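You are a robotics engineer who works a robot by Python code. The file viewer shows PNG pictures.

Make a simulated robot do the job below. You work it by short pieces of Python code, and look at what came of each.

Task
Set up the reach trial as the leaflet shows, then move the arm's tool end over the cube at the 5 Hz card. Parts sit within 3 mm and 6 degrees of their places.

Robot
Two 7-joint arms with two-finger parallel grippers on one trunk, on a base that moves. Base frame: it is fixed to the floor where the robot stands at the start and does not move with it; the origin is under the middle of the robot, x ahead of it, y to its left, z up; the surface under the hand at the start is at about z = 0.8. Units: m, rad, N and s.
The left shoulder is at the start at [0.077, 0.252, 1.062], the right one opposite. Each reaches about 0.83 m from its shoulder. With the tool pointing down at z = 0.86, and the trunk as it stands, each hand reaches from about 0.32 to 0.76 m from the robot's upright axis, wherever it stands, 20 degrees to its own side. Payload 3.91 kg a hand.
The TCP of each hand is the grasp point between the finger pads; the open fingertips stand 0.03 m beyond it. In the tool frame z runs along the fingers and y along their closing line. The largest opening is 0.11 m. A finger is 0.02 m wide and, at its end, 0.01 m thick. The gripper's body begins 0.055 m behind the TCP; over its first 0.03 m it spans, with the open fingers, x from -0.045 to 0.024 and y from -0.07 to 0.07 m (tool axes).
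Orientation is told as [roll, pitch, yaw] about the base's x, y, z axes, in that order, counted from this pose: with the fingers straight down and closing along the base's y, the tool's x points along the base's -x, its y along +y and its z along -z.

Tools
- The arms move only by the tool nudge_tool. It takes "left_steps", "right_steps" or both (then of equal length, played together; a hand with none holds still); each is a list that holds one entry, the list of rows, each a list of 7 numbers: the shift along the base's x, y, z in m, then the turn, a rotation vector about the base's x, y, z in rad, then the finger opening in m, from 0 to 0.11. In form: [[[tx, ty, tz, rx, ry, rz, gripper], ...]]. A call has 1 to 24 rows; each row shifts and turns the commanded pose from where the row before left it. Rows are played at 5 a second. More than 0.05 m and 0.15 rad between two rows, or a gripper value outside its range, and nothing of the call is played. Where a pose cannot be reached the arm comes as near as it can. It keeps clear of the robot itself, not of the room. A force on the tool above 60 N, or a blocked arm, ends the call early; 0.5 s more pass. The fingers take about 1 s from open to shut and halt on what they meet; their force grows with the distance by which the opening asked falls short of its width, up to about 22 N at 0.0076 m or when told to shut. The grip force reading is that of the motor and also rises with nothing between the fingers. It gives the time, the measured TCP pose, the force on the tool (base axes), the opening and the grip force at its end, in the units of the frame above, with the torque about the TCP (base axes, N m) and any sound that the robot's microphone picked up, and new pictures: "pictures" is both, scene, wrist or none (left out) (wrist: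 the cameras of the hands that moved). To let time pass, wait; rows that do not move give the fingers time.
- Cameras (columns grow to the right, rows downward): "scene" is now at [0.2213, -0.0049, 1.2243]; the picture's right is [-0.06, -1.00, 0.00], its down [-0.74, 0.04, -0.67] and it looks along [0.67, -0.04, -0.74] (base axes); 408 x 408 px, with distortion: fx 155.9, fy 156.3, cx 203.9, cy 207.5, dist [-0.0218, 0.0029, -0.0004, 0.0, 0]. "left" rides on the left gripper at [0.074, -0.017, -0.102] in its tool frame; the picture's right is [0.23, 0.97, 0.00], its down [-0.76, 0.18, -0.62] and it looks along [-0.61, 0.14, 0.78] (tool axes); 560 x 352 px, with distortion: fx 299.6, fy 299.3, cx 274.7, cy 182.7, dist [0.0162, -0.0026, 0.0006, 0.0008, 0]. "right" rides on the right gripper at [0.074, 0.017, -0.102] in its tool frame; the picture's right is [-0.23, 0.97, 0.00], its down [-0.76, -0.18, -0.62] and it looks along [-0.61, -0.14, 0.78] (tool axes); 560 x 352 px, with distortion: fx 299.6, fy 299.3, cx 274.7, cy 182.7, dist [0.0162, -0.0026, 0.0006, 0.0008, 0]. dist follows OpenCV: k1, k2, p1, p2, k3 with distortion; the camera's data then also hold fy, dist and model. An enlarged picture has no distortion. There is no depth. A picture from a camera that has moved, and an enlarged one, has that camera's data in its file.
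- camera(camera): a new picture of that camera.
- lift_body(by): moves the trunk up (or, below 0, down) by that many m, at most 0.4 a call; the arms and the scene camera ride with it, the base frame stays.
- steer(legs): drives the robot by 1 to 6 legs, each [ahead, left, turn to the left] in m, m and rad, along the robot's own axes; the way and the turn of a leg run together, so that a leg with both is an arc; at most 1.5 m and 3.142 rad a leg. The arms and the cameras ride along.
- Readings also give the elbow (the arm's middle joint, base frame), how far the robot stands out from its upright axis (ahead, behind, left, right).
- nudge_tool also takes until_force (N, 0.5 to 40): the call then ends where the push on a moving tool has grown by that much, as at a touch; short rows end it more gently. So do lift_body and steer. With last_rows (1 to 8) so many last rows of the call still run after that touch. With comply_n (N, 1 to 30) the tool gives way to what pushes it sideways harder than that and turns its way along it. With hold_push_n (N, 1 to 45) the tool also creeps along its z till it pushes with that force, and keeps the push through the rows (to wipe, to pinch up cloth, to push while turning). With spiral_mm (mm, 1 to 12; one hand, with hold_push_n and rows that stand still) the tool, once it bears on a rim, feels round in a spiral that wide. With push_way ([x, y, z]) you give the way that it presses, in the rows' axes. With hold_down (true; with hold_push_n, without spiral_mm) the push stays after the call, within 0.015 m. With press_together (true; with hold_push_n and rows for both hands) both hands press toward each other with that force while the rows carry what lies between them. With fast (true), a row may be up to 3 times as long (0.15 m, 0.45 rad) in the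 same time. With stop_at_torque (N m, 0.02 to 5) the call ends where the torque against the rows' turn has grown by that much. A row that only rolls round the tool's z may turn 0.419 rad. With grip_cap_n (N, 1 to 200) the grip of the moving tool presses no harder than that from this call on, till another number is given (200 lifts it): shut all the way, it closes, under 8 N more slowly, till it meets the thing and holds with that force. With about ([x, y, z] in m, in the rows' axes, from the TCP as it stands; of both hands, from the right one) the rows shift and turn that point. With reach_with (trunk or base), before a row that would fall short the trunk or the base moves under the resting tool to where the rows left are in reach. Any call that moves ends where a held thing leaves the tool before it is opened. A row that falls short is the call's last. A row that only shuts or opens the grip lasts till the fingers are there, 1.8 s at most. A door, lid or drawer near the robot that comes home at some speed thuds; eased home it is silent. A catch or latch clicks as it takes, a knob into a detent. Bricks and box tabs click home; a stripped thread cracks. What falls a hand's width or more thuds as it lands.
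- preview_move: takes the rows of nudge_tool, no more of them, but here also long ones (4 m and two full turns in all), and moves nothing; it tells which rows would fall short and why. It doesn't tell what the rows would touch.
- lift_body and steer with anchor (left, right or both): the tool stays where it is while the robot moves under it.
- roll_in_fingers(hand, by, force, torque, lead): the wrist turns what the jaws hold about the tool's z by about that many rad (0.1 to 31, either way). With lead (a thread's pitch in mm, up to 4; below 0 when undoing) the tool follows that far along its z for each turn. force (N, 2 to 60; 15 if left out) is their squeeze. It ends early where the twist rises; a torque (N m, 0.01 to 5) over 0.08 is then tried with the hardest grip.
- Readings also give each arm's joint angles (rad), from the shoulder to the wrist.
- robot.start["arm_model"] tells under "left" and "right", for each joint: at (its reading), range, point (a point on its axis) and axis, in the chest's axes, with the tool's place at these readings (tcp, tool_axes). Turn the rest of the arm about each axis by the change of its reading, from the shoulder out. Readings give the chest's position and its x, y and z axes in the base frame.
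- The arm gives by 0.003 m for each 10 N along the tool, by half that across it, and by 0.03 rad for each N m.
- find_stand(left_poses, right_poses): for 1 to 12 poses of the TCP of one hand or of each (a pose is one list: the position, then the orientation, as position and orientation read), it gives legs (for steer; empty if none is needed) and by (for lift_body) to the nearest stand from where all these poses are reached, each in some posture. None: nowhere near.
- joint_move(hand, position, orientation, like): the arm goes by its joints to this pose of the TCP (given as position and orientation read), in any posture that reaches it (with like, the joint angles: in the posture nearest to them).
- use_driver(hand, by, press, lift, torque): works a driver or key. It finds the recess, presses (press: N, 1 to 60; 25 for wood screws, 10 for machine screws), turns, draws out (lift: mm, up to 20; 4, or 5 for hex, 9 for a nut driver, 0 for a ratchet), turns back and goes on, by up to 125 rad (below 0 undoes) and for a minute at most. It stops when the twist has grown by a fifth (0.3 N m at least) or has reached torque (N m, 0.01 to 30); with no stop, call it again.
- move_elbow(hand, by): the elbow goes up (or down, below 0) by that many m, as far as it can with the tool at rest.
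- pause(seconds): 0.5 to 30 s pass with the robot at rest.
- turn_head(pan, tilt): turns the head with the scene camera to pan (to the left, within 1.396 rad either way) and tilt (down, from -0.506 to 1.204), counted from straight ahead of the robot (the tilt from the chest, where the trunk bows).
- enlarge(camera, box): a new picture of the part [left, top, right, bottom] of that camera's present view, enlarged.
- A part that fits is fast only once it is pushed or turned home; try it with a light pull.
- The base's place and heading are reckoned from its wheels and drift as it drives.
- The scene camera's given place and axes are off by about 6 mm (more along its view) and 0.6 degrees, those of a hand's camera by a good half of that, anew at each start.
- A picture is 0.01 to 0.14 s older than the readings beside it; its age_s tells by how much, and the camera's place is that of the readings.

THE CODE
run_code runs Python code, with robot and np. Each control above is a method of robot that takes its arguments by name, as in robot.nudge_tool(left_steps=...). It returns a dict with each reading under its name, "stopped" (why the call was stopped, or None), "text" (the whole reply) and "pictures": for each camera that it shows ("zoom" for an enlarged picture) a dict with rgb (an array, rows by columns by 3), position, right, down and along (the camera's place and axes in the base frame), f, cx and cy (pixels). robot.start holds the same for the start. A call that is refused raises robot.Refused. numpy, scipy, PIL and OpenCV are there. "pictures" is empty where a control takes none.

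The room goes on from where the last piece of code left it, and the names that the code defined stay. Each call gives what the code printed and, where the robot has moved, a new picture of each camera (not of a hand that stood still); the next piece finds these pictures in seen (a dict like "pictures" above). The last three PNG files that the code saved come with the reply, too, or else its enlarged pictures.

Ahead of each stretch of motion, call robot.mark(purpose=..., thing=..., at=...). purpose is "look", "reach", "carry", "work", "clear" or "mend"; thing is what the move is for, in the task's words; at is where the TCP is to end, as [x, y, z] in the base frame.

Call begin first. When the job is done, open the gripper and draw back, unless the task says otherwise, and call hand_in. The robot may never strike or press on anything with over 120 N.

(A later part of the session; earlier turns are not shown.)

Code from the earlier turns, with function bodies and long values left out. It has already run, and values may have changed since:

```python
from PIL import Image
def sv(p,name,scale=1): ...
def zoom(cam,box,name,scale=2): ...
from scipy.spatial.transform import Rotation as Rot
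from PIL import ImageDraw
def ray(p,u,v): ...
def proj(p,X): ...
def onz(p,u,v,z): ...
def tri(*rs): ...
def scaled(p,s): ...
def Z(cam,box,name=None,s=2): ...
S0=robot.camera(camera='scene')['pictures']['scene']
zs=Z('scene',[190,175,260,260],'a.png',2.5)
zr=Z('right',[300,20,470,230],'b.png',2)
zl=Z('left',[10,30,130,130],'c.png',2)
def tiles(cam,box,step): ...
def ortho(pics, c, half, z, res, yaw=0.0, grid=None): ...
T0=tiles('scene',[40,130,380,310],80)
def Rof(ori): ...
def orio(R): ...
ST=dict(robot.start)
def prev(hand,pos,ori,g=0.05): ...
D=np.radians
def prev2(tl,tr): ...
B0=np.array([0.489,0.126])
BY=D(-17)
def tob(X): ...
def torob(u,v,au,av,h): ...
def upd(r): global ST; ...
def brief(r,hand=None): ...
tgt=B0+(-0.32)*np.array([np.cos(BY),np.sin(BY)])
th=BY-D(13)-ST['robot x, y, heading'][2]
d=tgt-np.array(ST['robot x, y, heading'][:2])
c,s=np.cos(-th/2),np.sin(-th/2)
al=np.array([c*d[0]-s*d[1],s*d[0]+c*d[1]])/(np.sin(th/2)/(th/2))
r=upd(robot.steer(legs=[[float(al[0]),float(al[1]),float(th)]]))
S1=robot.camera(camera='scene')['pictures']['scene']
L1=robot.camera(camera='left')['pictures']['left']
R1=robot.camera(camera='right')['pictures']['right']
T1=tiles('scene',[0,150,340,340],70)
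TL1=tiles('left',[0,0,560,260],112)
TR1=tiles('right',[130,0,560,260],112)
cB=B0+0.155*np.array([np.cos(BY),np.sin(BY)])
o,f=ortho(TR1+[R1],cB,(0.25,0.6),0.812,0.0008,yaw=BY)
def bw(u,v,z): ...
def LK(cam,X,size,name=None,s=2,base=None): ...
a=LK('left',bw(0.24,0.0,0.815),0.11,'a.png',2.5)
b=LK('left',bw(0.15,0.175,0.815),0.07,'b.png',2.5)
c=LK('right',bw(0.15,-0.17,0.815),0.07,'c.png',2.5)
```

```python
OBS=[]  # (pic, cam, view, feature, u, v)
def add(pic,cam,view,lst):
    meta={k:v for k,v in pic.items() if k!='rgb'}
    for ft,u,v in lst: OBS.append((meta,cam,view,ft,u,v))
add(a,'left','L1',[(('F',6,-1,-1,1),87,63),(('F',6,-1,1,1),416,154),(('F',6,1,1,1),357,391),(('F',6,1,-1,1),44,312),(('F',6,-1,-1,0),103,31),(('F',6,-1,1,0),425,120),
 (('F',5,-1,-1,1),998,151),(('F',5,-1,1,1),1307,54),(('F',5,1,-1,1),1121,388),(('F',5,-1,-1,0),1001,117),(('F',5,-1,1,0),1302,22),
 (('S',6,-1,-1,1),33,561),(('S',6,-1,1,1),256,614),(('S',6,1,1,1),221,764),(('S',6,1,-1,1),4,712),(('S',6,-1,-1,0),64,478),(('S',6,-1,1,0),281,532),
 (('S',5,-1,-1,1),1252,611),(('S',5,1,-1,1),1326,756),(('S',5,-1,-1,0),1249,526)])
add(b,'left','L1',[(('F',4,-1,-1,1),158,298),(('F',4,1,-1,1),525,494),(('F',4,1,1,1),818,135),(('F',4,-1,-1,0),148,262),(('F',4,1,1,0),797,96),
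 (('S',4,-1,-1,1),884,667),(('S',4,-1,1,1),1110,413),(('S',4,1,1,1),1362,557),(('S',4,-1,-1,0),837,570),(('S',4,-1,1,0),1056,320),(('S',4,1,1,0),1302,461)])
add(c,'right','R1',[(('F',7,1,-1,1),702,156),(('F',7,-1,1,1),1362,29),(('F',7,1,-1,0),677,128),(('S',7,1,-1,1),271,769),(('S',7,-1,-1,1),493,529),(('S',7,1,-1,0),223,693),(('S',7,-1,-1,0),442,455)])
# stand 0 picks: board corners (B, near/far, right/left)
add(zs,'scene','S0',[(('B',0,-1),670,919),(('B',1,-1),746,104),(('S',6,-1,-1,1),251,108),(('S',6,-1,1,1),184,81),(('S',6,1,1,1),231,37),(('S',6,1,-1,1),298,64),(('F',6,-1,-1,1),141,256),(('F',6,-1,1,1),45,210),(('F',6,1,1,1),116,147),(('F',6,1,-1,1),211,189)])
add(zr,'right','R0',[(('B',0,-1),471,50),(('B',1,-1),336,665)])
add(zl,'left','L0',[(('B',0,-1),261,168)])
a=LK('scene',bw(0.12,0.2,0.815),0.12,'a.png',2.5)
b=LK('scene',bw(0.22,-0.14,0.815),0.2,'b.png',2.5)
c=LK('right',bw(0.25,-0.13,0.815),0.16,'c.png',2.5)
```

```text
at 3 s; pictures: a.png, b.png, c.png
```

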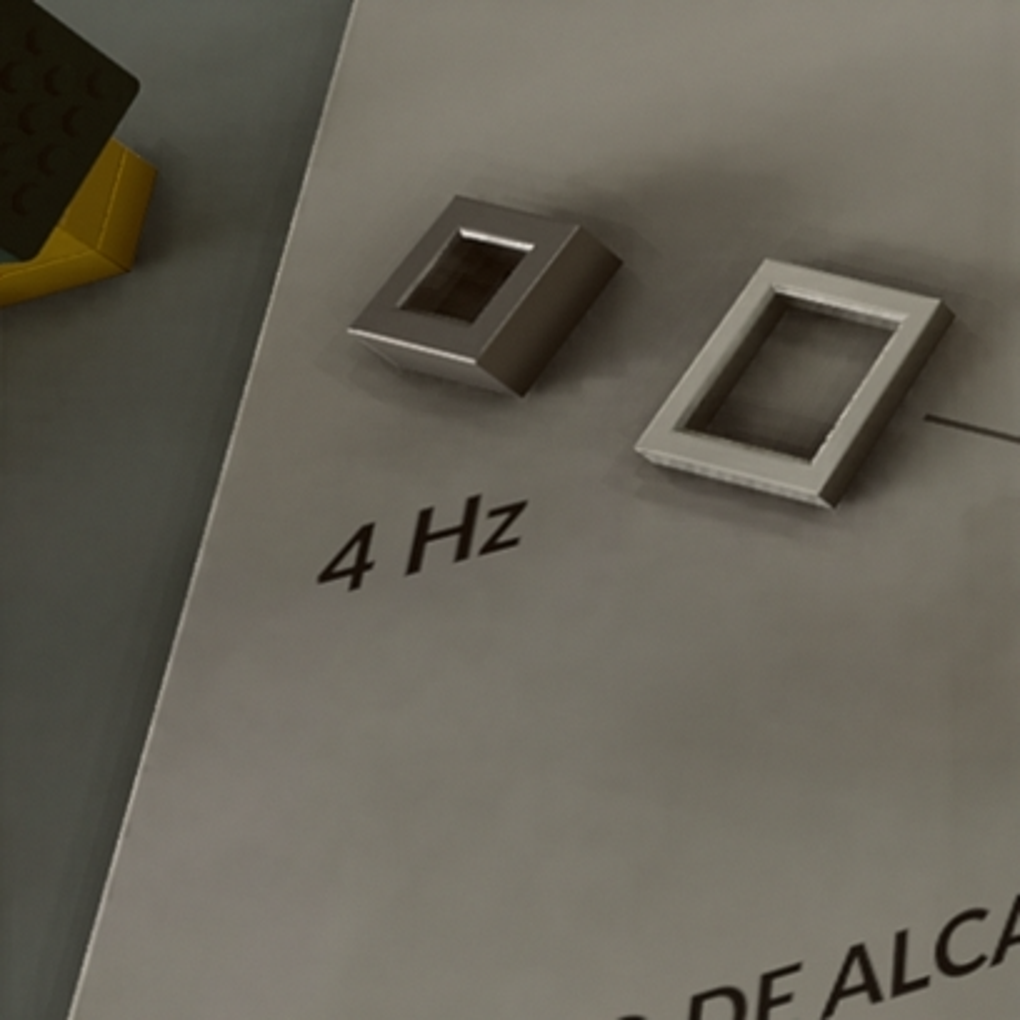

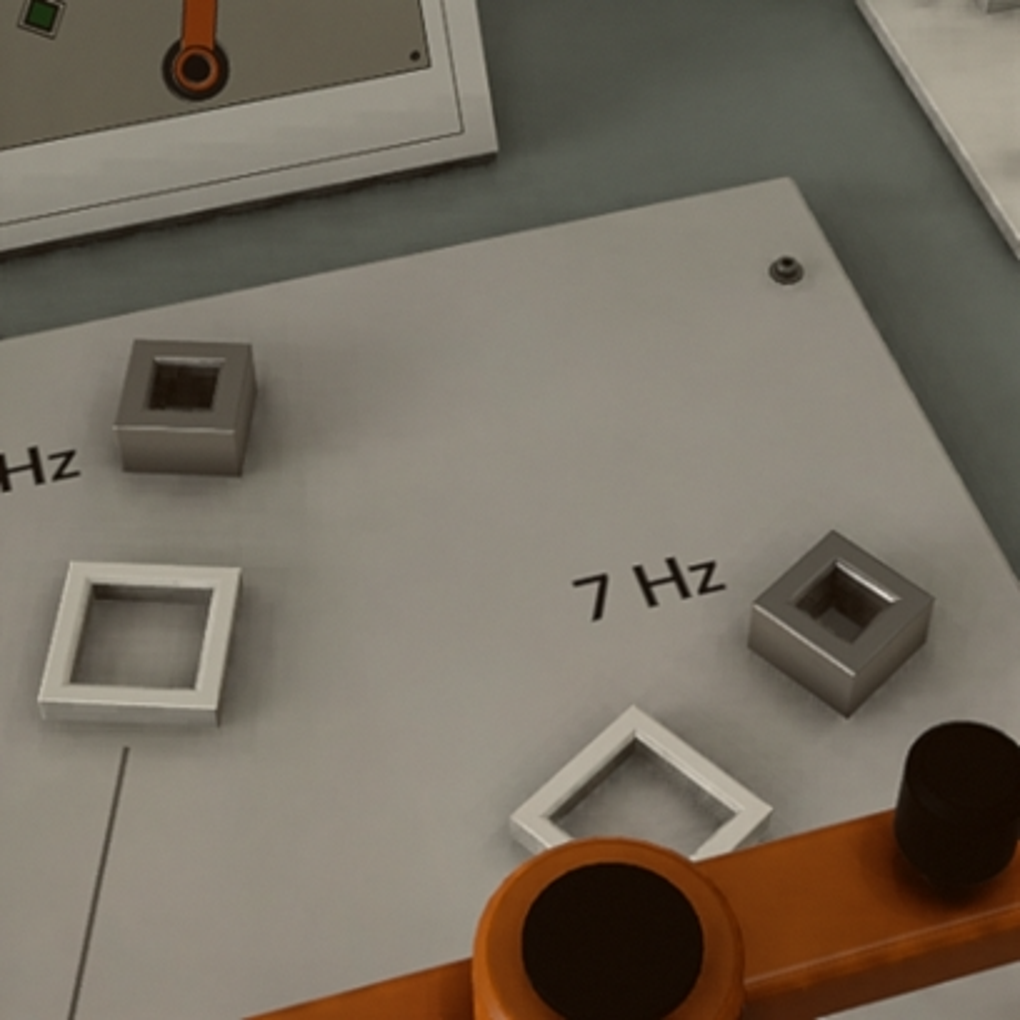

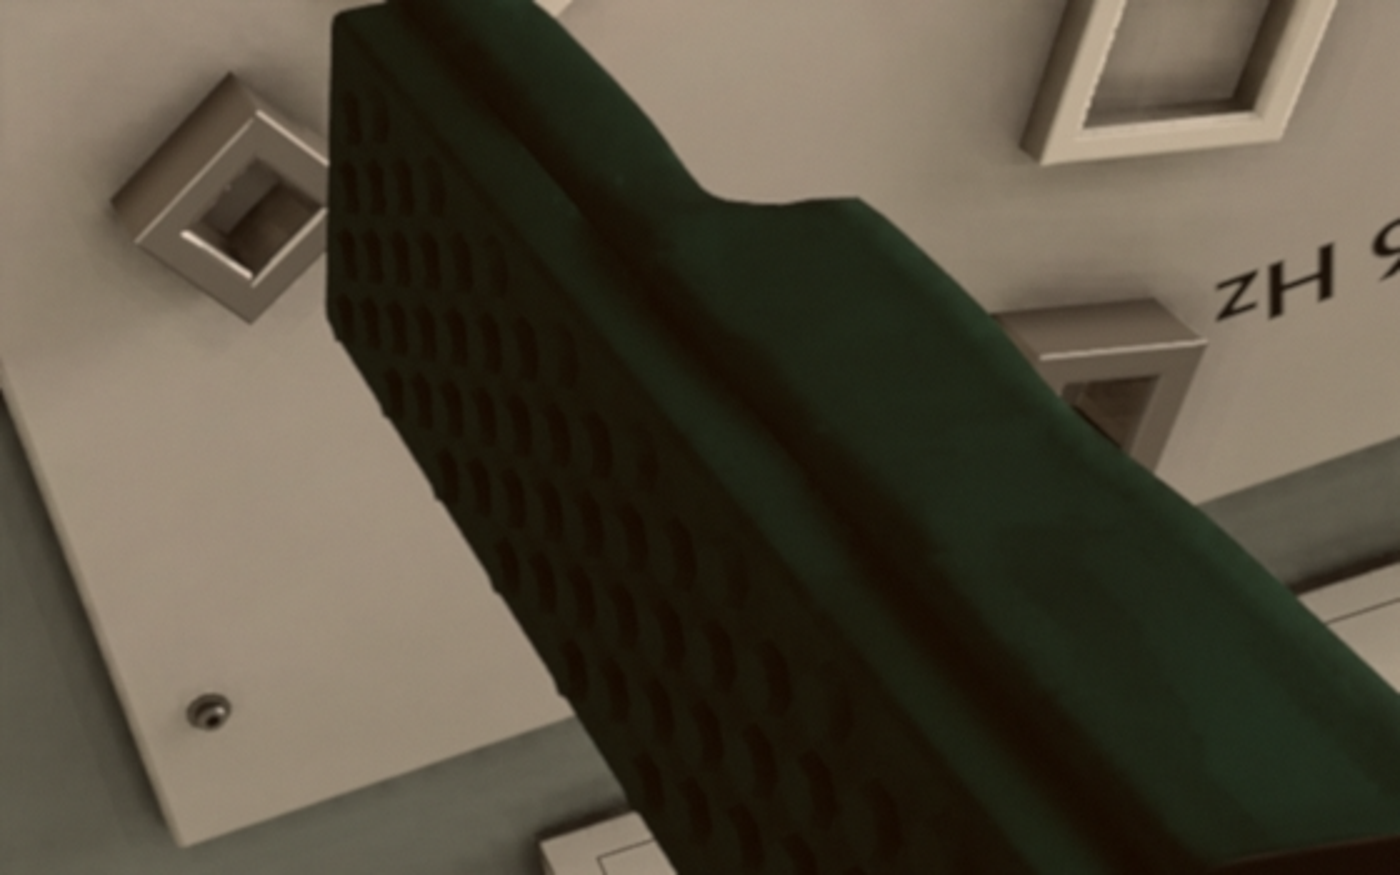

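```python
add(a,'scene','S1',[(('S',4,1,-1,1),455,195),(('S',4,-1,-1,1),580,225),(('S',4,-1,1,1),475,364),(('S',4,1,1,1),347,331),(('S',4,-1,-1,0),623,261),(('S',4,-1,1,0),524,398),
 (('F',4,1,-1,1),765,259),(('F',4,-1,-1,1),943,299),(('F',4,-1,1,1),819,497),(('F',4,1,1,1),635,449),(('F',4,-1,-1,0),956,315),(('F',4,-1,1,0),833,509)])
add(b,'scene','S1',[(('S',6,1,1,1),134,340),(('S',6,1,-1,1),252,344),(('S',6,-1,-1,1),237,432),(('S',6,-1,1,1),114,428),(('S',6,-1,1,0),122,471),(('S',6,-1,-1,0),242,476),
 (('F',6,1,1,1),70,562),(('F',6,1,-1,1),241,568),(('F',6,-1,-1,1),218,708),(('F',6,-1,1,1),38,701),
 (('S',7,1,1,1),833,530),(('S',7,1,-1,1),936,597),(('S',7,-1,-1,1),851,677),(('S',7,-1,1,1),752,606),(('S',7,-1,-1,0),847,717),(('S',7,-1,1,0),748,645),
 (('F',7,1,1,1),634,705),(('F',7,1,-1,1),773,809),(('F',7,-1,1,1),510,818),(('B',1,-1),792,177)])
add(c,'right','R1',[(('S',7,1,1,1),251,324),(('B',1,-1),185,847),(('F',6,1,-1,1),1042,165),(('F',6,1,1,1),1281,139),(('S',6,-1,1,1),1207,341),(('S',6,-1,1,0),1155,297)])
from scipy.optimize import least_squares
PAR={}; SIG={}
def setp(k,v,s): PAR[k]=np.atleast_1d(np.array(v,float)); SIG[k]=(np.atleast_1d(np.array(v,float)).copy(),np.atleast_1d(np.array(s,float)))
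pc=bw(0.05,0,0)
setp('bd0',[pc[0],pc[1],BY],[1,1,1]); setp('bd1',[pc[0],pc[1],BY],[1,1,1]); setp('zb',0.812,0.01)
setp('ang',D([60,20,-20,-60]),[.05]*4); setp('rf',0.175,0.05); setp('rs',0.24,0.05)
setp('hf',0.02,.01); setp('hs',0.014,.01); setp('zf',0.007,.01); setp('zs',0.016,.01); setp('brd',[-0.05,0.26,-0.25,0.25],[.02]*4)
setp('cscene',[0]*6,[.004,.004,.008,.007,.007,.007]); setp('cleft',[0]*6,[.002,.002,.004,.004,.004,.004]); setp('cright',[0]*6,[.002,.002,.004,.004,.004,.004])
VSTAND={'S0':0,'L0':0,'R0':0,'S1':1,'L1':1,'R1':1}
def addview(v,stand):
    VSTAND[v]=stand
    if 'v'+v not in PAR: setp('v'+v,[0]*6,[.0005]*3+[.001]*3 if v[0]!='S' else [.001]*3+[.0015]*3)
for v,s in list(VSTAND.items()): addview(v,s)
def Rz(a): c,s=np.cos(a),np.sin(a); return np.array([[c,-s,0],[s,c,0],[0,0,1.]])
def floc(ft,P=None):
    P=P or PAR
    if ft[0]=='B': return np.array([P['brd'][ft[1]],P['brd'][2 if ft[2]<0 else 3],0])
    a=P['ang'][ft[1]-4]; r,h,z=(P['rf'][0],P['hf'][0],P['zf'][0]) if ft[0]=='F' else (P['rs'][0],P['hs'][0],P['zs'][0])
    return Rz(a)@np.array([r+ft[2]*h,ft[3]*h,z*ft[4]])
def b2w(X,stand,P=None):
    P=P or PAR; b=P['bd%d'%stand]; return np.asarray(X)@Rz(b[2]).T+np.array([b[0],b[1],P['zb'][0]])
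def w2b(X,stand,P=None):
    P=P or PAR; b=P['bd%d'%stand]; return (np.asarray(X)-np.array([b[0],b[1],P['zb'][0]]))@Rz(b[2])
def cor(p,cam,view=None,P=None):
    P=P or PAR; q=dict(p); c=P['c'+cam].copy()
    if view is not None and 'v'+view in P: c=c+P['v'+view]
    R=np.stack([p['right'],p['down'],p['along']],1); U,_,Vt=np.linalg.svd(R); R=U@Vt
    q['position']=np.array(p['position'])+R@c[:3]; R2=R@Rot.from_rotvec(c[3:]).as_matrix()
    q['right'],q['down'],q['along']=R2.T
    return q
EDG=[] # (meta,cam,view,ftA,ftB,uv points array, sigma px)
EXTRA=[]
def resid(P):
    out=[]; cache={}
    for meta,cam,view,ft,u,v in OBS:
        if id(meta) not in cache: cache[id(meta)]=cor(meta,cam,view,P)
        q=cache[id(meta)]; out.append((proj(q,b2w(floc(ft,P),VSTAND[view],P))-[u,v])/3.0)
    for meta,cam,view,fa,fb,pts,sg in EDG:
        if id(meta) not in cache: cache[id(meta)]=cor(meta,cam,view,P)
        q=cache[id(meta)]; A,B=proj(q,b2w(np.array([floc(fa,P),floc(fb,P)]),VSTAND[view],P)); t=(B-A)/np.linalg.norm(B-A)
        out.append(((pts-A)@np.array([-t[1],t[0]]))/sg)
    for fn in EXTRA: out.append(np.atleast_1d(fn(P)))
    for k in P: out.append((P[k]-SIG[k][0])/SIG[k][1])
    return np.concatenate(out)
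def BA(keys=None,loss='soft_l1'):
    keys=keys or list(PAR); sz=[len(PAR[k]) for k in keys]
    def un(x):
        P=dict(PAR); i=0
        for k,n in zip(keys,sz): P[k]=x[i:i+n]; i+=n
        return P
    s=least_squares(lambda x:resid(un(x)),np.concatenate([PAR[k] for k in keys]),x_scale=0.001,loss=loss,f_scale=1.5,max_nfev=30)
    PAR.update(un(s.x.copy())); C=np.linalg.inv(s.jac.T@s.jac); sd=np.sqrt(np.diag(C)); i=0; SD={}
    for k,n in zip(keys,sz): SD[k]=sd[i:i+n]; i+=n
    return s,SD
s,SD=BA()
for k in PAR:
    if k[0]!='v': print(k,PAR[k] if k!='ang' else np.degrees(PAR[k]),SD[k])
r_=resid(PAR)[:2*len(OBS)].reshape(-1,2)*3
print(np.sqrt((r_**2).mean())); 
for o,e in zip(OBS,r_):
    if np.linalg.norm(e)>4: print(o[2],o[3],e)
```

```text
bd0 [ 0.5286  0.1115 -0.2927] [0.0043 0.0026 0.0044]
bd1 [ 0.5306  0.1165 -0.2783] [0.0026 0.0018 0.007 ]
zb [0.8163] [0.0044]
ang [ 59.8361  19.7718 -20.3023 -60.2813] [0.0068 0.0066 0.0066 0.0067]
rf [0.1686] [0.0016]
rs [0.2331] [0.0023]
hf [0.0188] [0.0002]
hs [0.0138] [0.0001]
zf [0.0067] [0.0002]
zs [0.0156] [0.0002]
brd [-0.0458  0.26   -0.2483  0.25  ] [0.0019 0.0031 0.003  0.02  ]
cscene [-0.0004  0.0007 -0.0022 -0.0023  0.0013  0.0002] [0.0021 0.0022 0.0028 0.0033 0.0035 0.0028]
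cleft [ 0.0001 -0.0013 -0.0007 -0.0006 -0.003   0.0021] [0.0019 0.0017 0.0027 0.0026 0.0029 0.0026]
cright [ 0.0003  0.0014  0.0016 -0.0015  0.0019 -0.0013] [0.0019 0.0019 0.0028 0.0032 0.0032 0.0029]
1.192546343360051
R1 ('S', 7, 1, -1, 1) [-5.1637  0.2303]
S1 ('S', 7, -1, -1, 1) [ 3.8542 -1.5368]
at 3 s; pictures: none, as the robot has not moved
```

```python
setp('ang',D([60,20,-20,-60]),[.0005]*4); setp('rf',0.170,0.001); setp('rs',0.235,0.001); setp('brd',[-0.046,0.262,-0.25,0.25],[.005,.005,.001,.001])
s,SD=BA()
for k in PAR:
    if k[0]!='v': print(k,PAR[k] if k!='ang' else np.degrees(PAR[k]),SD[k])
def orthob(pics,cam,view,c,half,h,res,grid=None):
    st=VSTAND[view]; ps=[cor(p,cam,view) for p in pics]; C=b2w([c[0],c[1],h],st)
    o,f=ortho(ps,C,half,C[2],res,yaw=PAR['bd%d'%st][2],grid=grid)
    return o,(lambda u,v:w2b(f(u,v),st))
o,f0=orthob(T0+[S0],'scene','S0',(0.29,0.35),(0.08,0.1),0.013,0.0002); Image.fromarray(o).save('a.png')
o,f1=orthob(T1+[S1],'scene','S1',(0.12,0.40),(0.2,0.2),-0.012,0.0004); Image.fromarray(o).save('b.png')
o,f2=orthob(TL1+[L1],'left','L1',(0.12,0.40),(0.2,0.2),-0.012,0.0004); Image.fromarray(o).save('c.png')
```

```text
bd0 [ 0.5299  0.1121 -0.2937] [0.0028 0.0019 0.0044]
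bd1 [ 0.5316  0.1169 -0.2824] [0.0021 0.0018 0.003 ]
zb [0.8132] [0.0026]
ang [ 60.0071  19.9998 -20.0143 -59.9967] [0.0005 0.0004 0.0005 0.0005]
rf [0.17] [0.0005]
rs [0.2351] [0.0006]
hf [0.0189] [0.0001]
hs [0.0139] [0.0001]
zf [0.0068] [0.0002]
zs [0.0157] [0.0002]
brd [-0.0454  0.2634 -0.2494  0.25  ] [0.0014 0.001  0.0007 0.001 ]
cscene [-0.0011  0.0007 -0.0026 -0.0026  0.0023 -0.0001] [0.0021 0.0022 0.0028 0.003  0.0034 0.0028]
cleft [ 0.001  -0.0013  0.     -0.0004 -0.0025  0.0023] [0.0017 0.0018 0.0027 0.0025 0.0027 0.0025]
cright [-0.0007  0.002   0.0017 -0.0017  0.0015 -0.0018] [0.0017 0.0019 0.0028 0.0031 0.003  0.0027]
at 3 s; pictures: a.png, b.png, c.png
```

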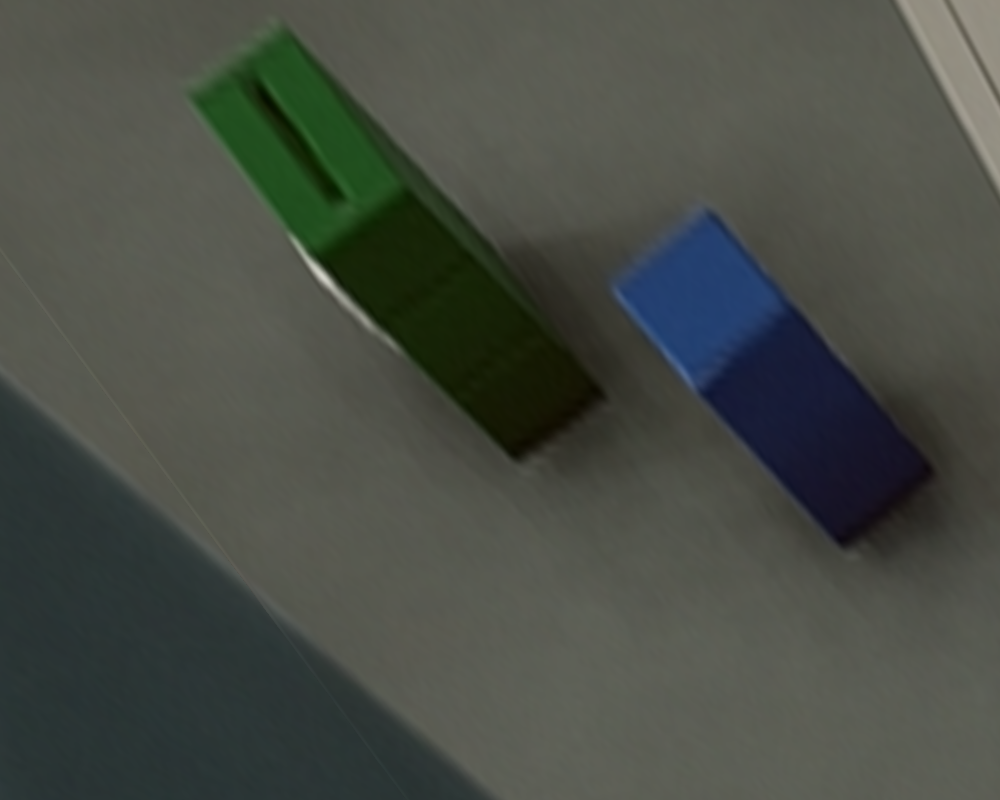

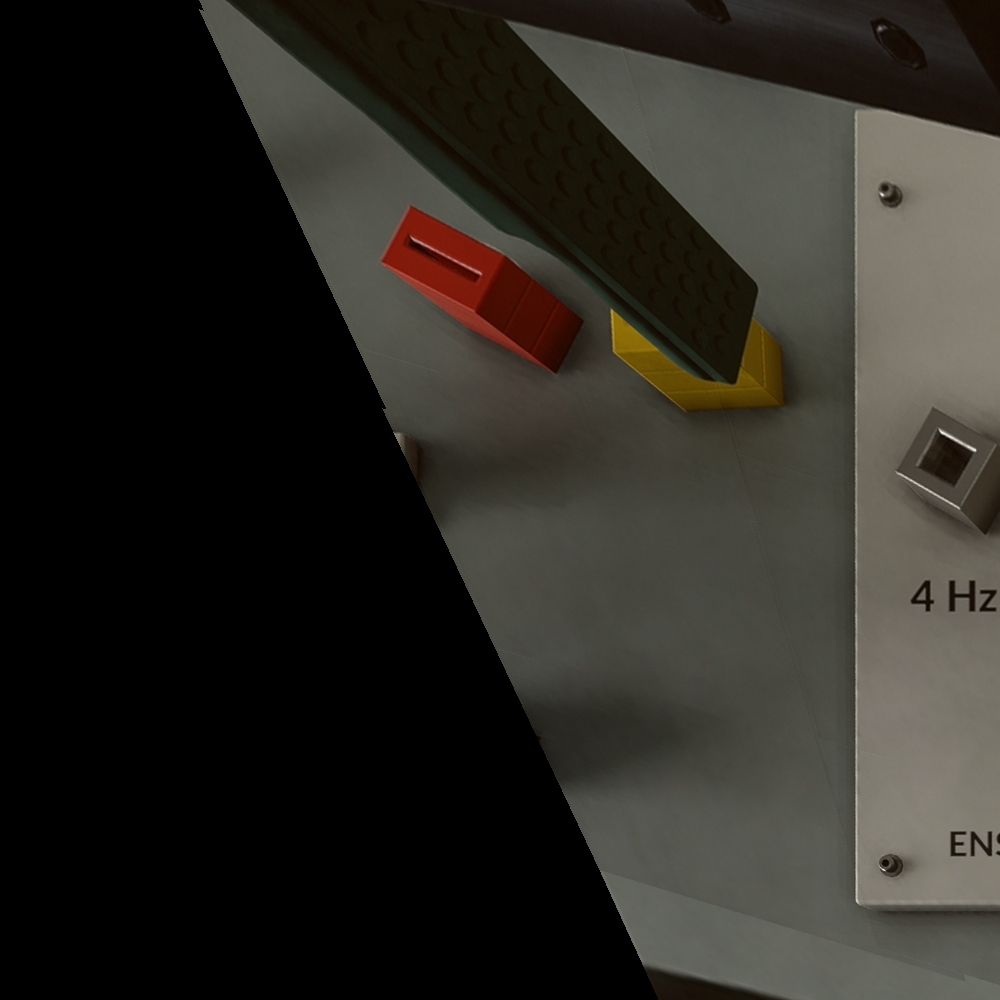

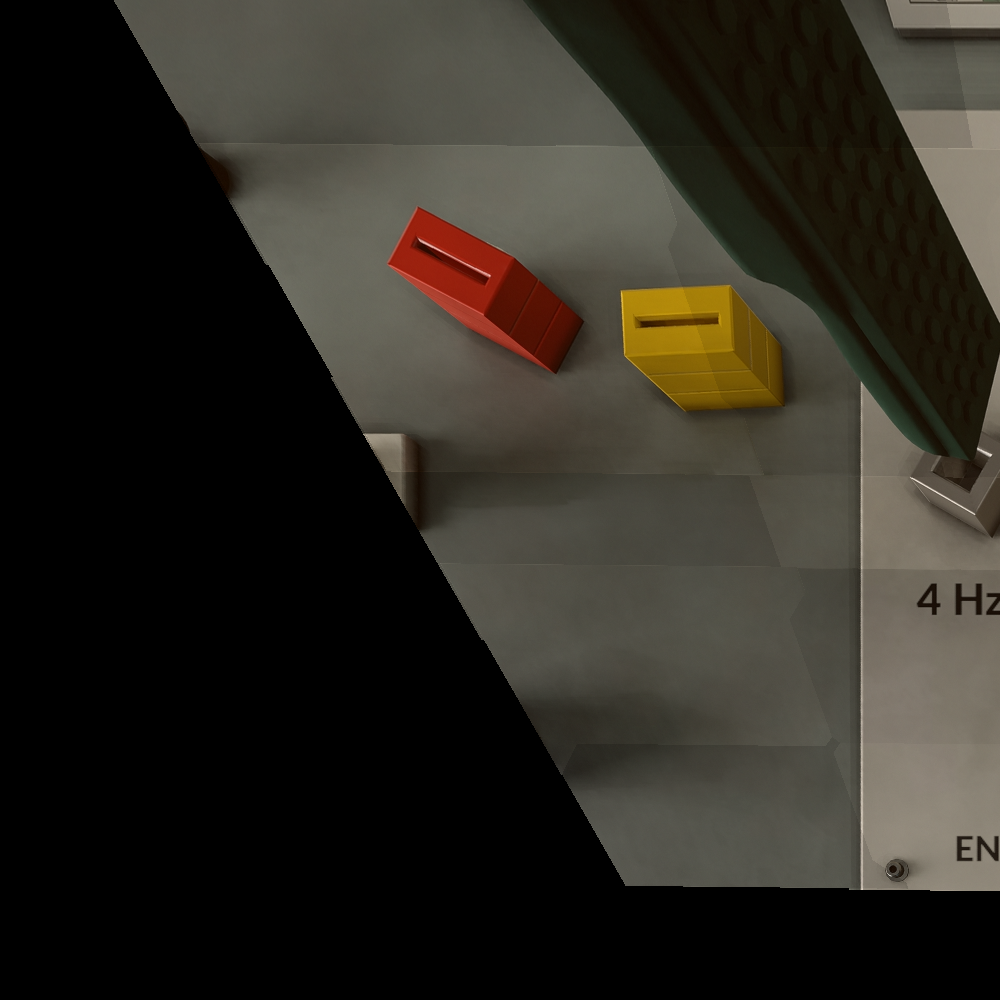

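```python
robot.mark(purpose='look',thing='parts left of the board',at=[float(x) for x in ST['left_position']])
r=upd(robot.turn_head(pan=0.4,tilt=0.9))
S2=robot.camera(camera='scene')['pictures']['scene']; addview('S2',1)
T2=tiles('scene',[30,120,400,330],70)
o,f1=orthob(T2+[S2],'scene','S2',(0.15,0.40),(0.22,0.22),-0.012,0.0004); Image.fromarray(o).save('b.png')
sv(S2,'a.png',2.5)
```

```text
at 4 s; pictures: scene, b.png, a.png
```

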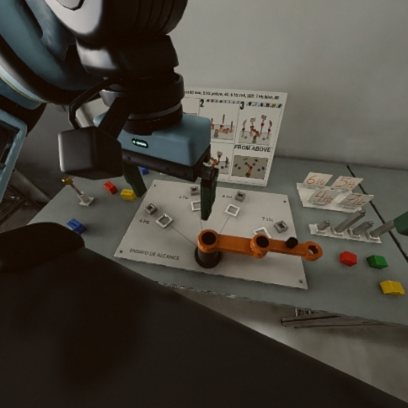

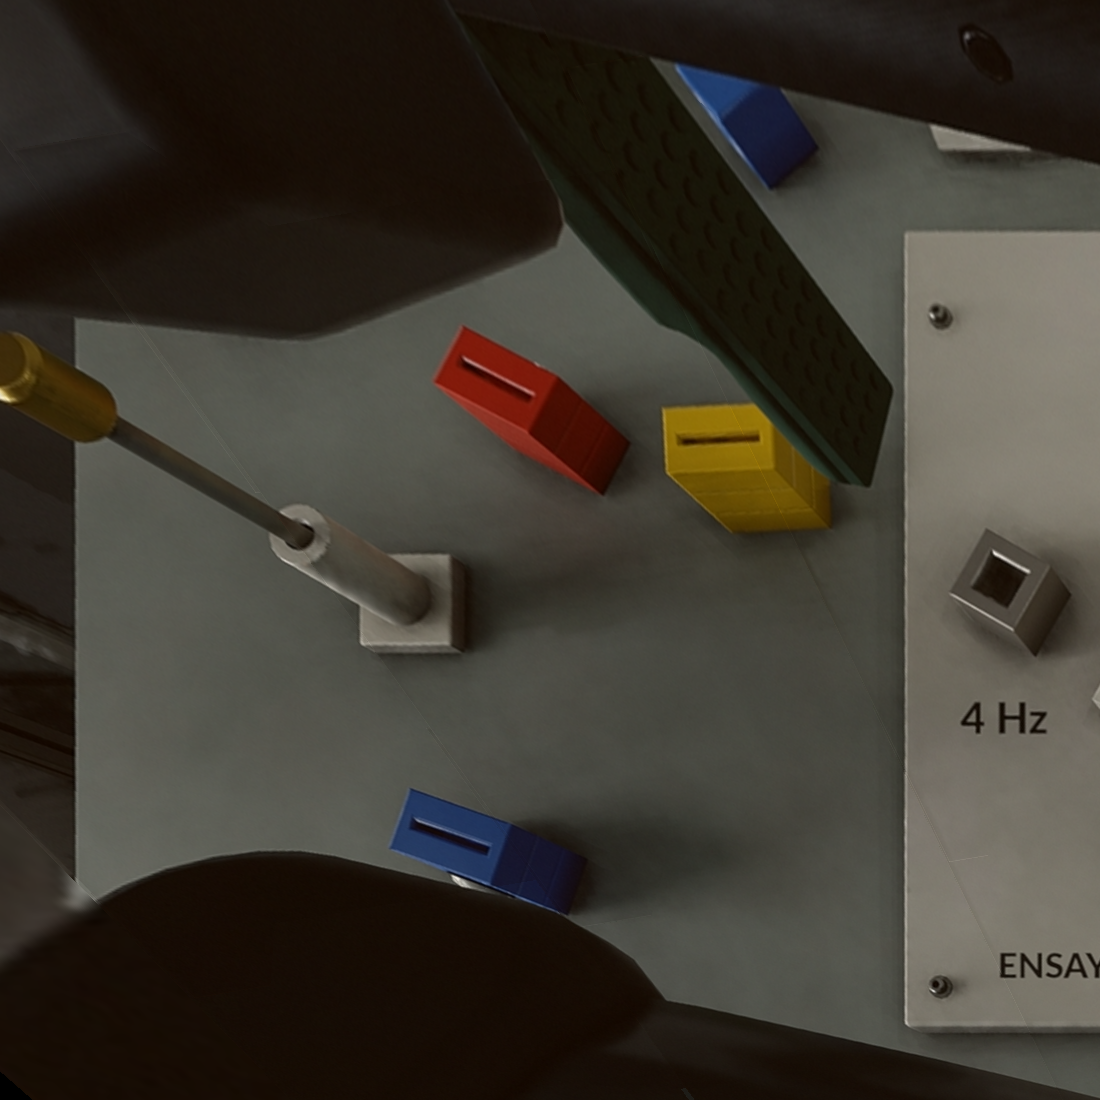

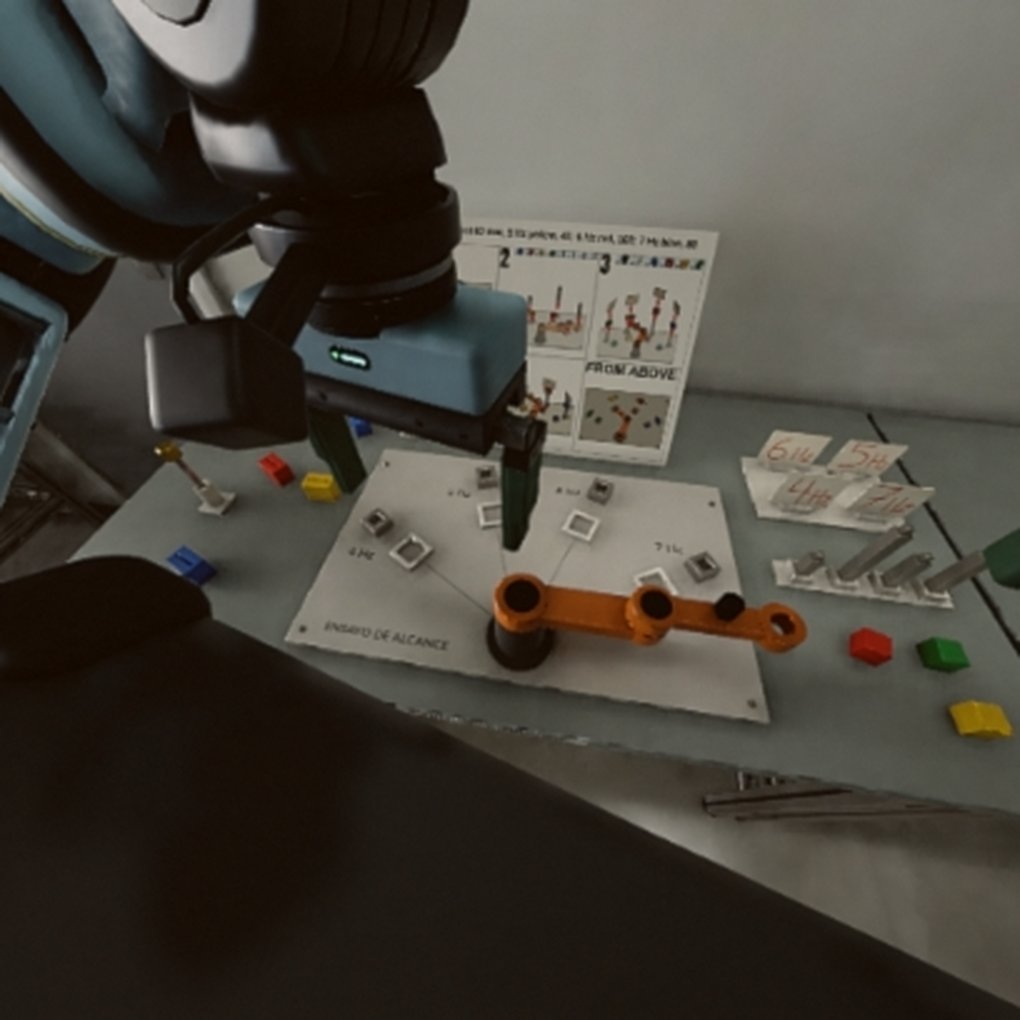

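```python
z0={k:v for k,v in S0.items() if k not in('dist','fy','rgb')}; z0.update(f=569.4*2,cx=256.1*2-.5,cy=481.2*2-.5)
q0=cor(z0,'scene','S0')
def rayb(p,u,v,st):
    o,d=ray(p,u,v); ob=w2b(o,st); return ob,w2b(o+d,st)-ob
def onh(r,h): o,d=r; return o+d*(h-o[2])/d[2]
bl=onh(rayb(q0,57,648,0),-0.004); br=onh(rayb(q0,697,738,0),-0.004); print(bl,br)
q2=cor(S2,'scene','S2')
tr,e=tri(rayb(q0,794,155,0),rayb(q2,719/2.5-.3,232/2.5-.3,1)); print(tr,e)
n=np.cross(br-bl,tr-br); o,d=rayb(q0,52,107,0); tl=o+d*((bl-o)@n)/(d@n); print(tl)
def boxv(x0,x1,y0,y1,z0_,z1): return np.array([[x,y,z] for x in (x0,x1) for y in (y0,y1) for z in (z0_,z1)])
BE=[(i,j) for i in range(8) for j in range(i+1,8) if bin(i^j).count('1')==1]
def drawsegs(p,segs,col=(255,255,0),im=None):
    im=im or Image.fromarray(np.asarray(p['rgb']).astype(np.uint8)); d=ImageDraw.Draw(im)
    for A,B in segs:
        pts=proj(p,np.linspace(A,B,8)); d.line([tuple(x) for x in pts],fill=col,width=1)
    return im
pL=np.array(ST['left_position']);RL=Rof(ST['left_orientation'])
qs=scaled(q2,3)
im=None
for bx in [boxv(-.045,.024,-.07,.07,-.085,-.055),boxv(-.01,.01,.055,.065,0,.03),boxv(-.01,.01,-.065,-.055,0,.03)]:
    V=bx@RL.T+pL; im=drawsegs(qs,[(V[i],V[j]) for i,j in BE],im=im)
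Rc=np.stack([L1['right'],L1['down'],L1['along']],1); V=boxv(-.021,.021,-.021,.021,-.023,0)@Rc.T+L1['position']
im=drawsegs(qs,[(V[i],V[j]) for i,j in BE],(0,255,255),im=im); im.crop((100,100,800,800)).resize((1050,1050)).save('a.png')
```

```text
[ 0.2976  0.2367 -0.004 ] [ 0.2993 -0.1809 -0.004 ]
[ 0.4635 -0.1799  0.2506] [9.707171164461806e-05, 9.707171164457655e-05]
[0.4621 0.2456 0.2512]
at 4 s; pictures: a.png
```

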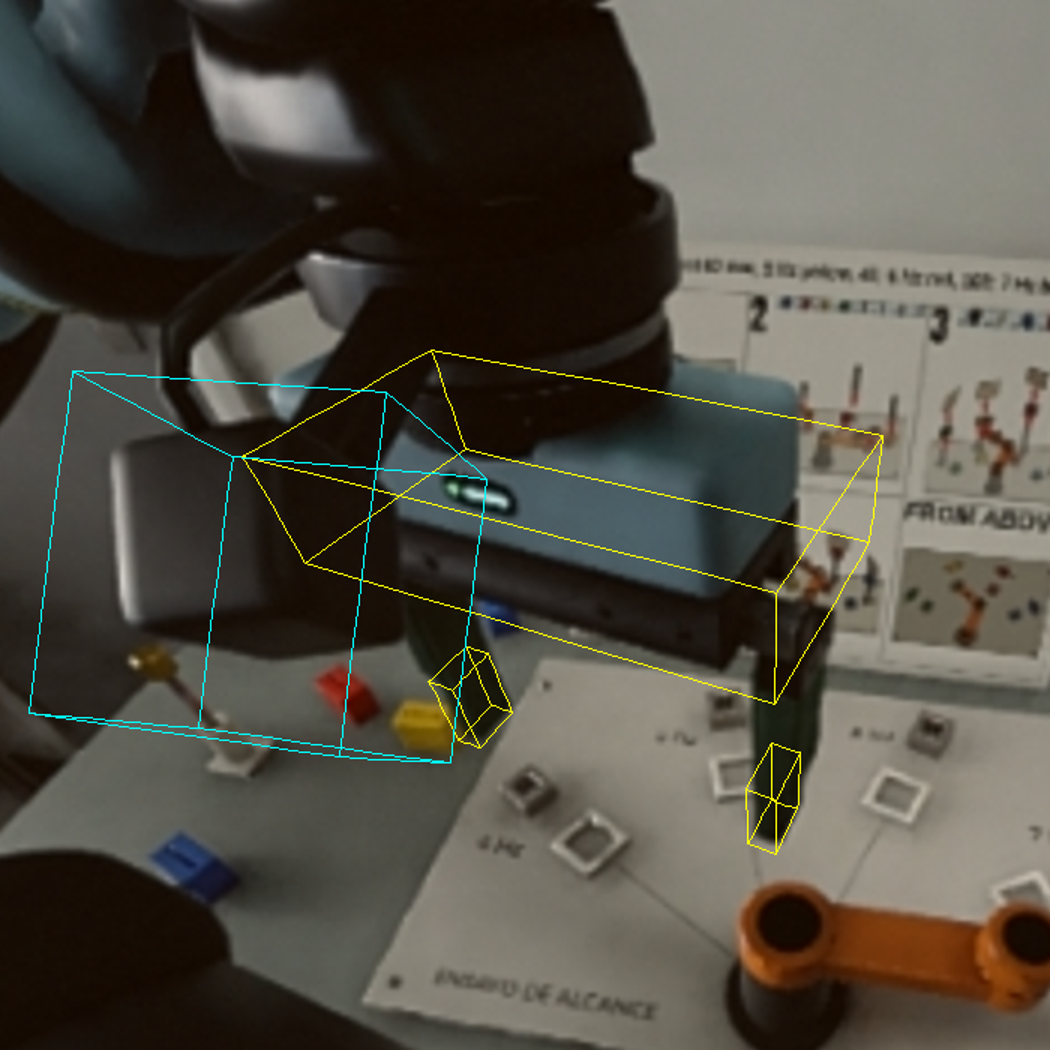

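```python
ims=[]
for h in (0.120,):
    o1,g1=orthob(T1+[S1],'scene','S1',(0.0,-0.11),(0.04,0.15),h,0.0002,grid=0.02)
    o2,g2=orthob(TL1+[L1],'left','L1',(0.0,-0.11),(0.04,0.15),h,0.0002,grid=0.02)
    o3,g3=orthob(TR1+[R1],'right','R1',(0.0,-0.11),(0.04,0.15),h,0.0002,grid=0.02)
    Image.fromarray(np.vstack([o1,o2,o3])).save('a.png')
for nm,p,c,v in (('S1',S1,'scene','S1'),('L1',L1,'left','L1'),('R1',R1,'right','R1')): print(nm,w2b(cor(p,c,v)['position'],1))
```

```text
S1 [-0.156  -0.0512  0.4127]
L1 [-0.0836  0.0649  0.3408]
R1 [-0.113  -0.2534  0.3836]
at 4 s; pictures: a.png
```

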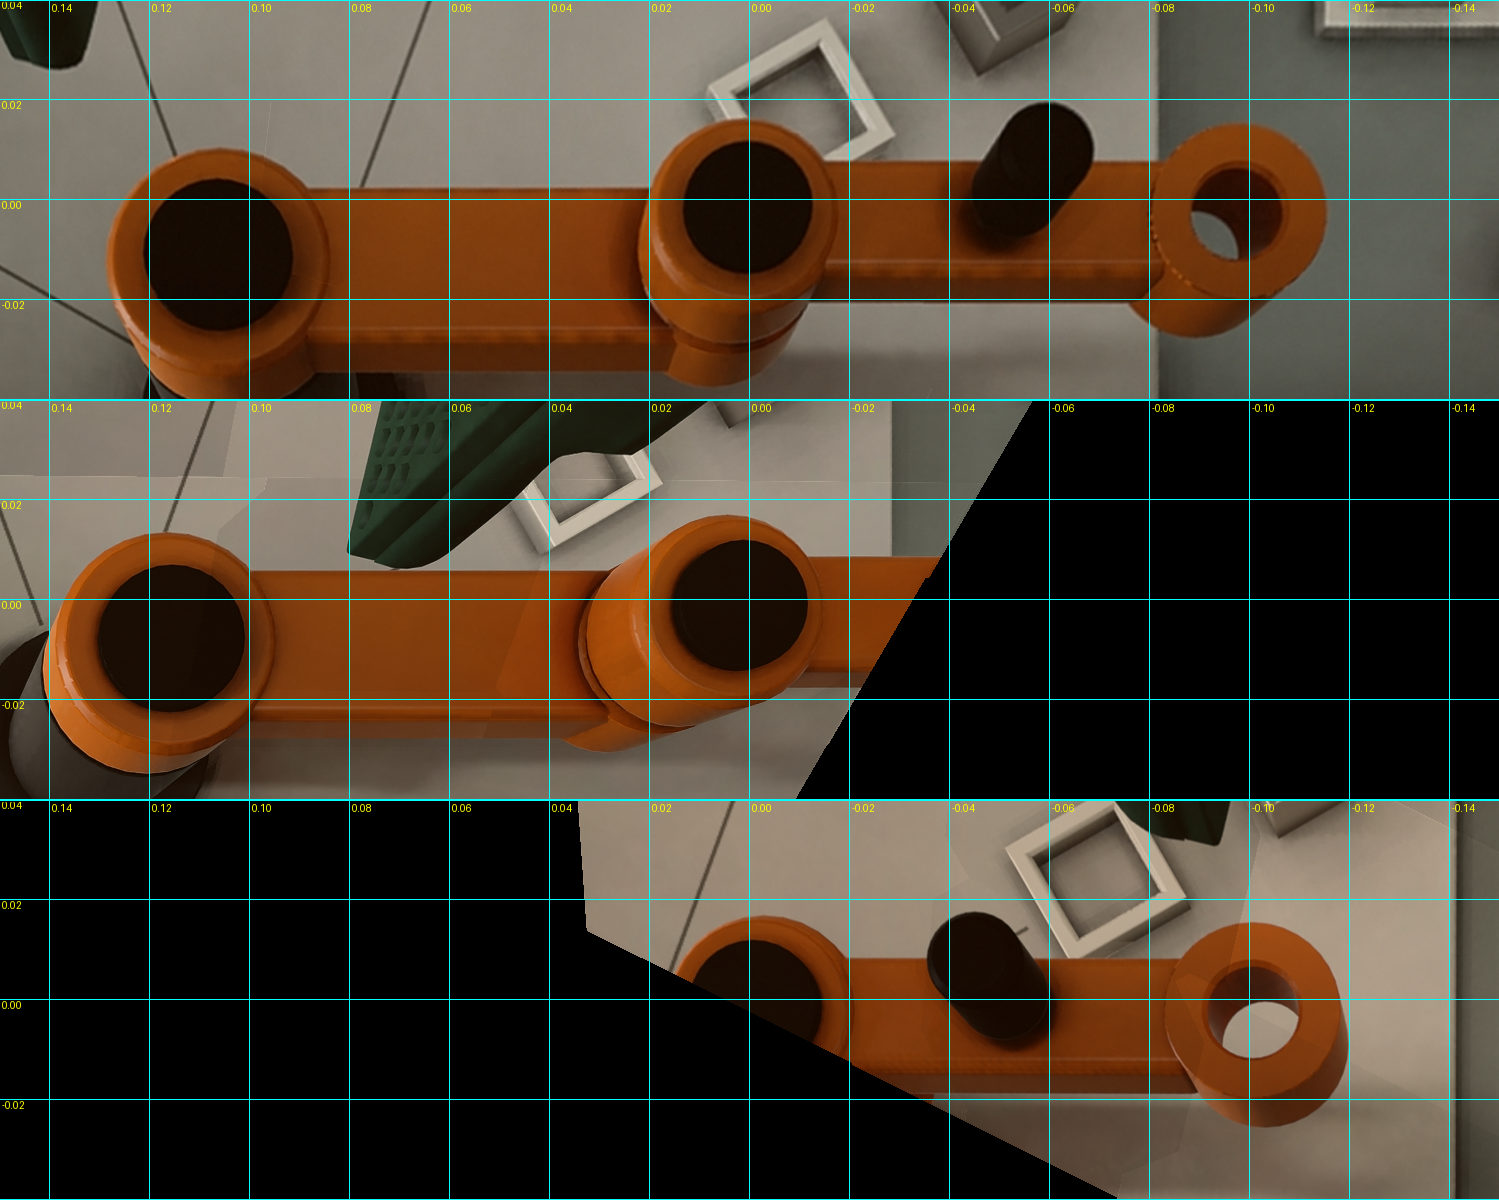

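```python
CP={v:w2b(cor(p,c,v)['position'],1) for p,c,v in ((S1,'scene','S1'),(L1,'left','L1'),(R1,'right','R1'))}
def rr(v,X): d=X-CP[v]; return CP[v],d/np.linalg.norm(d)
print('shoulder',tri(rr('S1',g1(218,254)),rr('L1',g2(171,238))))
print('elbow',tri(rr('S1',g1(748,206)),rr('L1',g2(742,205)),rr('R1',g3(757,205))))
print('knob',tri(rr('S1',g1(1047,149)),rr('R1',g3(974,158))))
print('ring',tri(rr('S1',g1(1239,211)),rr('R1',g3(1253,210))))
```

```text
shoulder (array([-0.0002, -0.0002,  0.0982]), [5.0532646970892383e-05, 5.053264697090378e-05])
elbow (array([-0.0002, -0.1102,  0.1177]), [0.00010210398169064133, 9.547662172492082e-05, 5.620382199794376e-05])
knob (array([-0.0004, -0.1619,  0.1387]), [9.50634778349573e-05, 9.506347783492677e-05])
ring (array([-0.0003, -0.21  ,  0.116 ]), [9.932962669987481e-05, 9.932962669986747e-05])
at 4 s; pictures: none, as the robot has not moved
```

```python
from scipy.spatial.transform import Slerp
STAND=1
GRIP={'left':0.11,'right':0.11}
def byaw(): return PAR['bd%d'%STAND][2]
def RY(deg): return Rof([0,0,D(deg)+byaw()])
def W(u,v,h): return b2w([u,v,h],STAND)
def here(hand): return np.array(ST[hand+'_position'],float),Rof(ST[hand+'_orientation'])
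def hereb(hand):
    p,R=here(hand); return w2b(p,STAND),np.degrees(orio(R)[2]-byaw())
def dense(hand,wps,blend,start=None):
    p0,R0_=start or here(hand)
    P=[p0]+[np.array(w[0],float) for w in wps]; Rs=[R0_]
    for w in wps: Rs.append(Rs[-1] if w[1] is None else w[1])
    G=[GRIP[hand]]
    for w in wps: G.append(G[-1] if len(w)<3 or w[2] is None else w[2])
    n=len(wps); ts=np.linspace(0,n,400*n+1)
    def lin(t):
        i=min(int(t),n-1); return P[i]+(t-i)*(P[i+1]-P[i])
    pos=np.array([lin(t) for t in ts])
    for i in range(1,n):
        la=np.linalg.norm(P[i]-P[i-1]); lb=np.linalg.norm(P[i+1]-P[i])
        if la<1e-6 or lb<1e-6: continue
        b=blend[i-1] if isinstance(blend,(list,tuple)) else blend
        fa=min(b/la,.5); fb=min(b/lb,.5)
        if fa<=0: continue
        k=np.where((ts>=i-fa)&(ts<=i+fb))[0]; s=np.linspace(0,1,len(k))[:,None]
        pos[k]=(1-s)**2*lin(ts[k[0]])+2*s*(1-s)*P[i]+s*s*lin(ts[k[-1]])
    rot=Slerp(np.arange(n+1),Rot.from_matrix(Rs))(ts)
    return pos,rot,np.interp(ts,np.arange(n+1),G)
def mkrows(hand,wps,v=0.042,w=0.14,blend=0.04,N=None,start=None,ease=(True,True)):
    pos,rot,g=dense(hand,wps,blend,start)
    dp=np.linalg.norm(np.diff(pos,axis=0),axis=1); da=(rot[1:]*rot[:-1].inv()).magnitude()
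    c=np.r_[0,np.cumsum(np.maximum(np.maximum(dp/v,da/w),1e-7))]
    def prof(n):
        k=np.arange(n); return np.minimum(1,np.minimum((k+1)/2.5 if ease[0] else 1,(n-k)/3. if ease[1] else 1))*np.ones(n)
    n=1
    while prof(n).sum()<c[-1]: n+=1
    n=max(n,N or 0); s=np.r_[0,np.cumsum(prof(n))]; s=s/s[-1]*c[-1]
    idx=np.interp(s,c,np.arange(len(c)))
    pp=np.stack([np.interp(idx,np.arange(len(c)),pos[:,k]) for k in range(3)],1)
    rr_=Slerp(np.arange(len(c)),rot)(np.clip(idx,0,len(c)-1)); gg=np.interp(idx,np.arange(len(c)),g)
    return [[float(x) for x in np.r_[pp[i+1]-pp[i],(rr_[i+1]*rr_[i].inv()).as_rotvec(),np.clip(gg[i+1],0,0.11)]] for i in range(n)]
def play(left=None,right=None,check=True,**kw):
    n=max(len(left or []),len(right or []))
    if left and len(left)<n: left=left+[[0]*6+[left[-1][6]]]*(n-len(left))
    if right and len(right)<n: right=right+[[0]*6+[right[-1][6]]]*(n-len(right))
    for i in range(0,n,24):
        k={}
        if left: k['left_steps']=[left[i:i+24]]
        if right: k['right_steps']=[right[i:i+24]]
        if check:
            t=robot.preview_move(**k)['text']
            if 'every row is in reach' not in t: raise RuntimeError(t)
        r=upd(robot.nudge_tool(**k,**kw))
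        if left: GRIP['left']=left[i:i+24][-1][6]
        if right: GRIP['right']=right[i:i+24][-1][6]
        if r['stopped']: break
    return r
def show(r,hand):
    p,y=hereb(hand)
    print(f"{hand} t={r['time']} b={p} yaw={y:.2f} rp={np.round(np.degrees(r[hand+'_orientation'][:2]),2)} F={r[hand+'_wrist_force']} T={r[hand+'_wrist_torque']} w={r[hand+'_grip_width']} gf={r[hand+'_grip_force']} elbow={w2b(r[hand+'_elbow'],STAND)} q={r[hand+'_joint angles']} stopped={r['stopped']}")
    for l in r['text'].split('\n'):
        if l.strip() and not any(l.startswith(k) for k in ('time','left_','right_','trunk','robot x','stands','chest','head')): print('   >',l)
def mark(purpose,thing,at): robot.mark(purpose=purpose,thing=thing,at=[round(float(x),4) for x in at])
def robpt(x,y,z):
    a,b,h=ST['robot x, y, heading']; return Rz(h)@np.array([x,y,z])+[a,b,0]
hd=ST['robot x, y, heading'][2]
rl=mkrows('left',[(W(0.24,0.29,0.17),RY(30),0.07),(W(0.31,0.309,0.095),RY(38),0.055)],blend=0.06)
rr2=mkrows('right',[(robpt(0.36,-0.44,1.04),Rof([0,0,hd-D(13)]),0.055)],N=len(rl))
print(len(rl),len(rr2))
mark('reach','blue cube',W(0.31,0.309,0.03))
r=play(left=rl,right=rr2); show(r,'left'); show(r,'right')
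```

```text
13 13
left t=7.6 b=[0.312  0.3099 0.094 ] yaw=38.36 rp=[-0.11 -0.06] F=[0.9, 0.2, -0.4] T=[0.0, -0.04, 0.0] w=0.0549 gf=0.1 elbow=[0.0296 0.437  0.2615] q=[2.166, 0.981, -1.529, 1.262, 1.567, -1.642, 1.185] stopped=None
   > left joints allow a turn about the tool's z of: [4.189, -1.745]
   > right joints allow a turn about the tool's z of: [5.236, -0.698]
right t=7.6 b=[-0.1251 -0.5064  0.2262] yaw=-26.50 rp=[0.06 0.06] F=[0.5, -0.5, -0.4] T=[0.03, -0.02, 0.0] w=0.0553 gf=0.1 elbow=[-0.3872 -0.5897  0.2776] q=[2.618, 1.511, -1.525, 2.089, -1.258, 2.014, -2.265] stopped=None
   > left joints allow a turn about the tool's z of: [4.189, -1.745]
   > right joints allow a turn about the tool's z of: [5.236, -0.698]
at 8 s; pictures: scene, right, left
```

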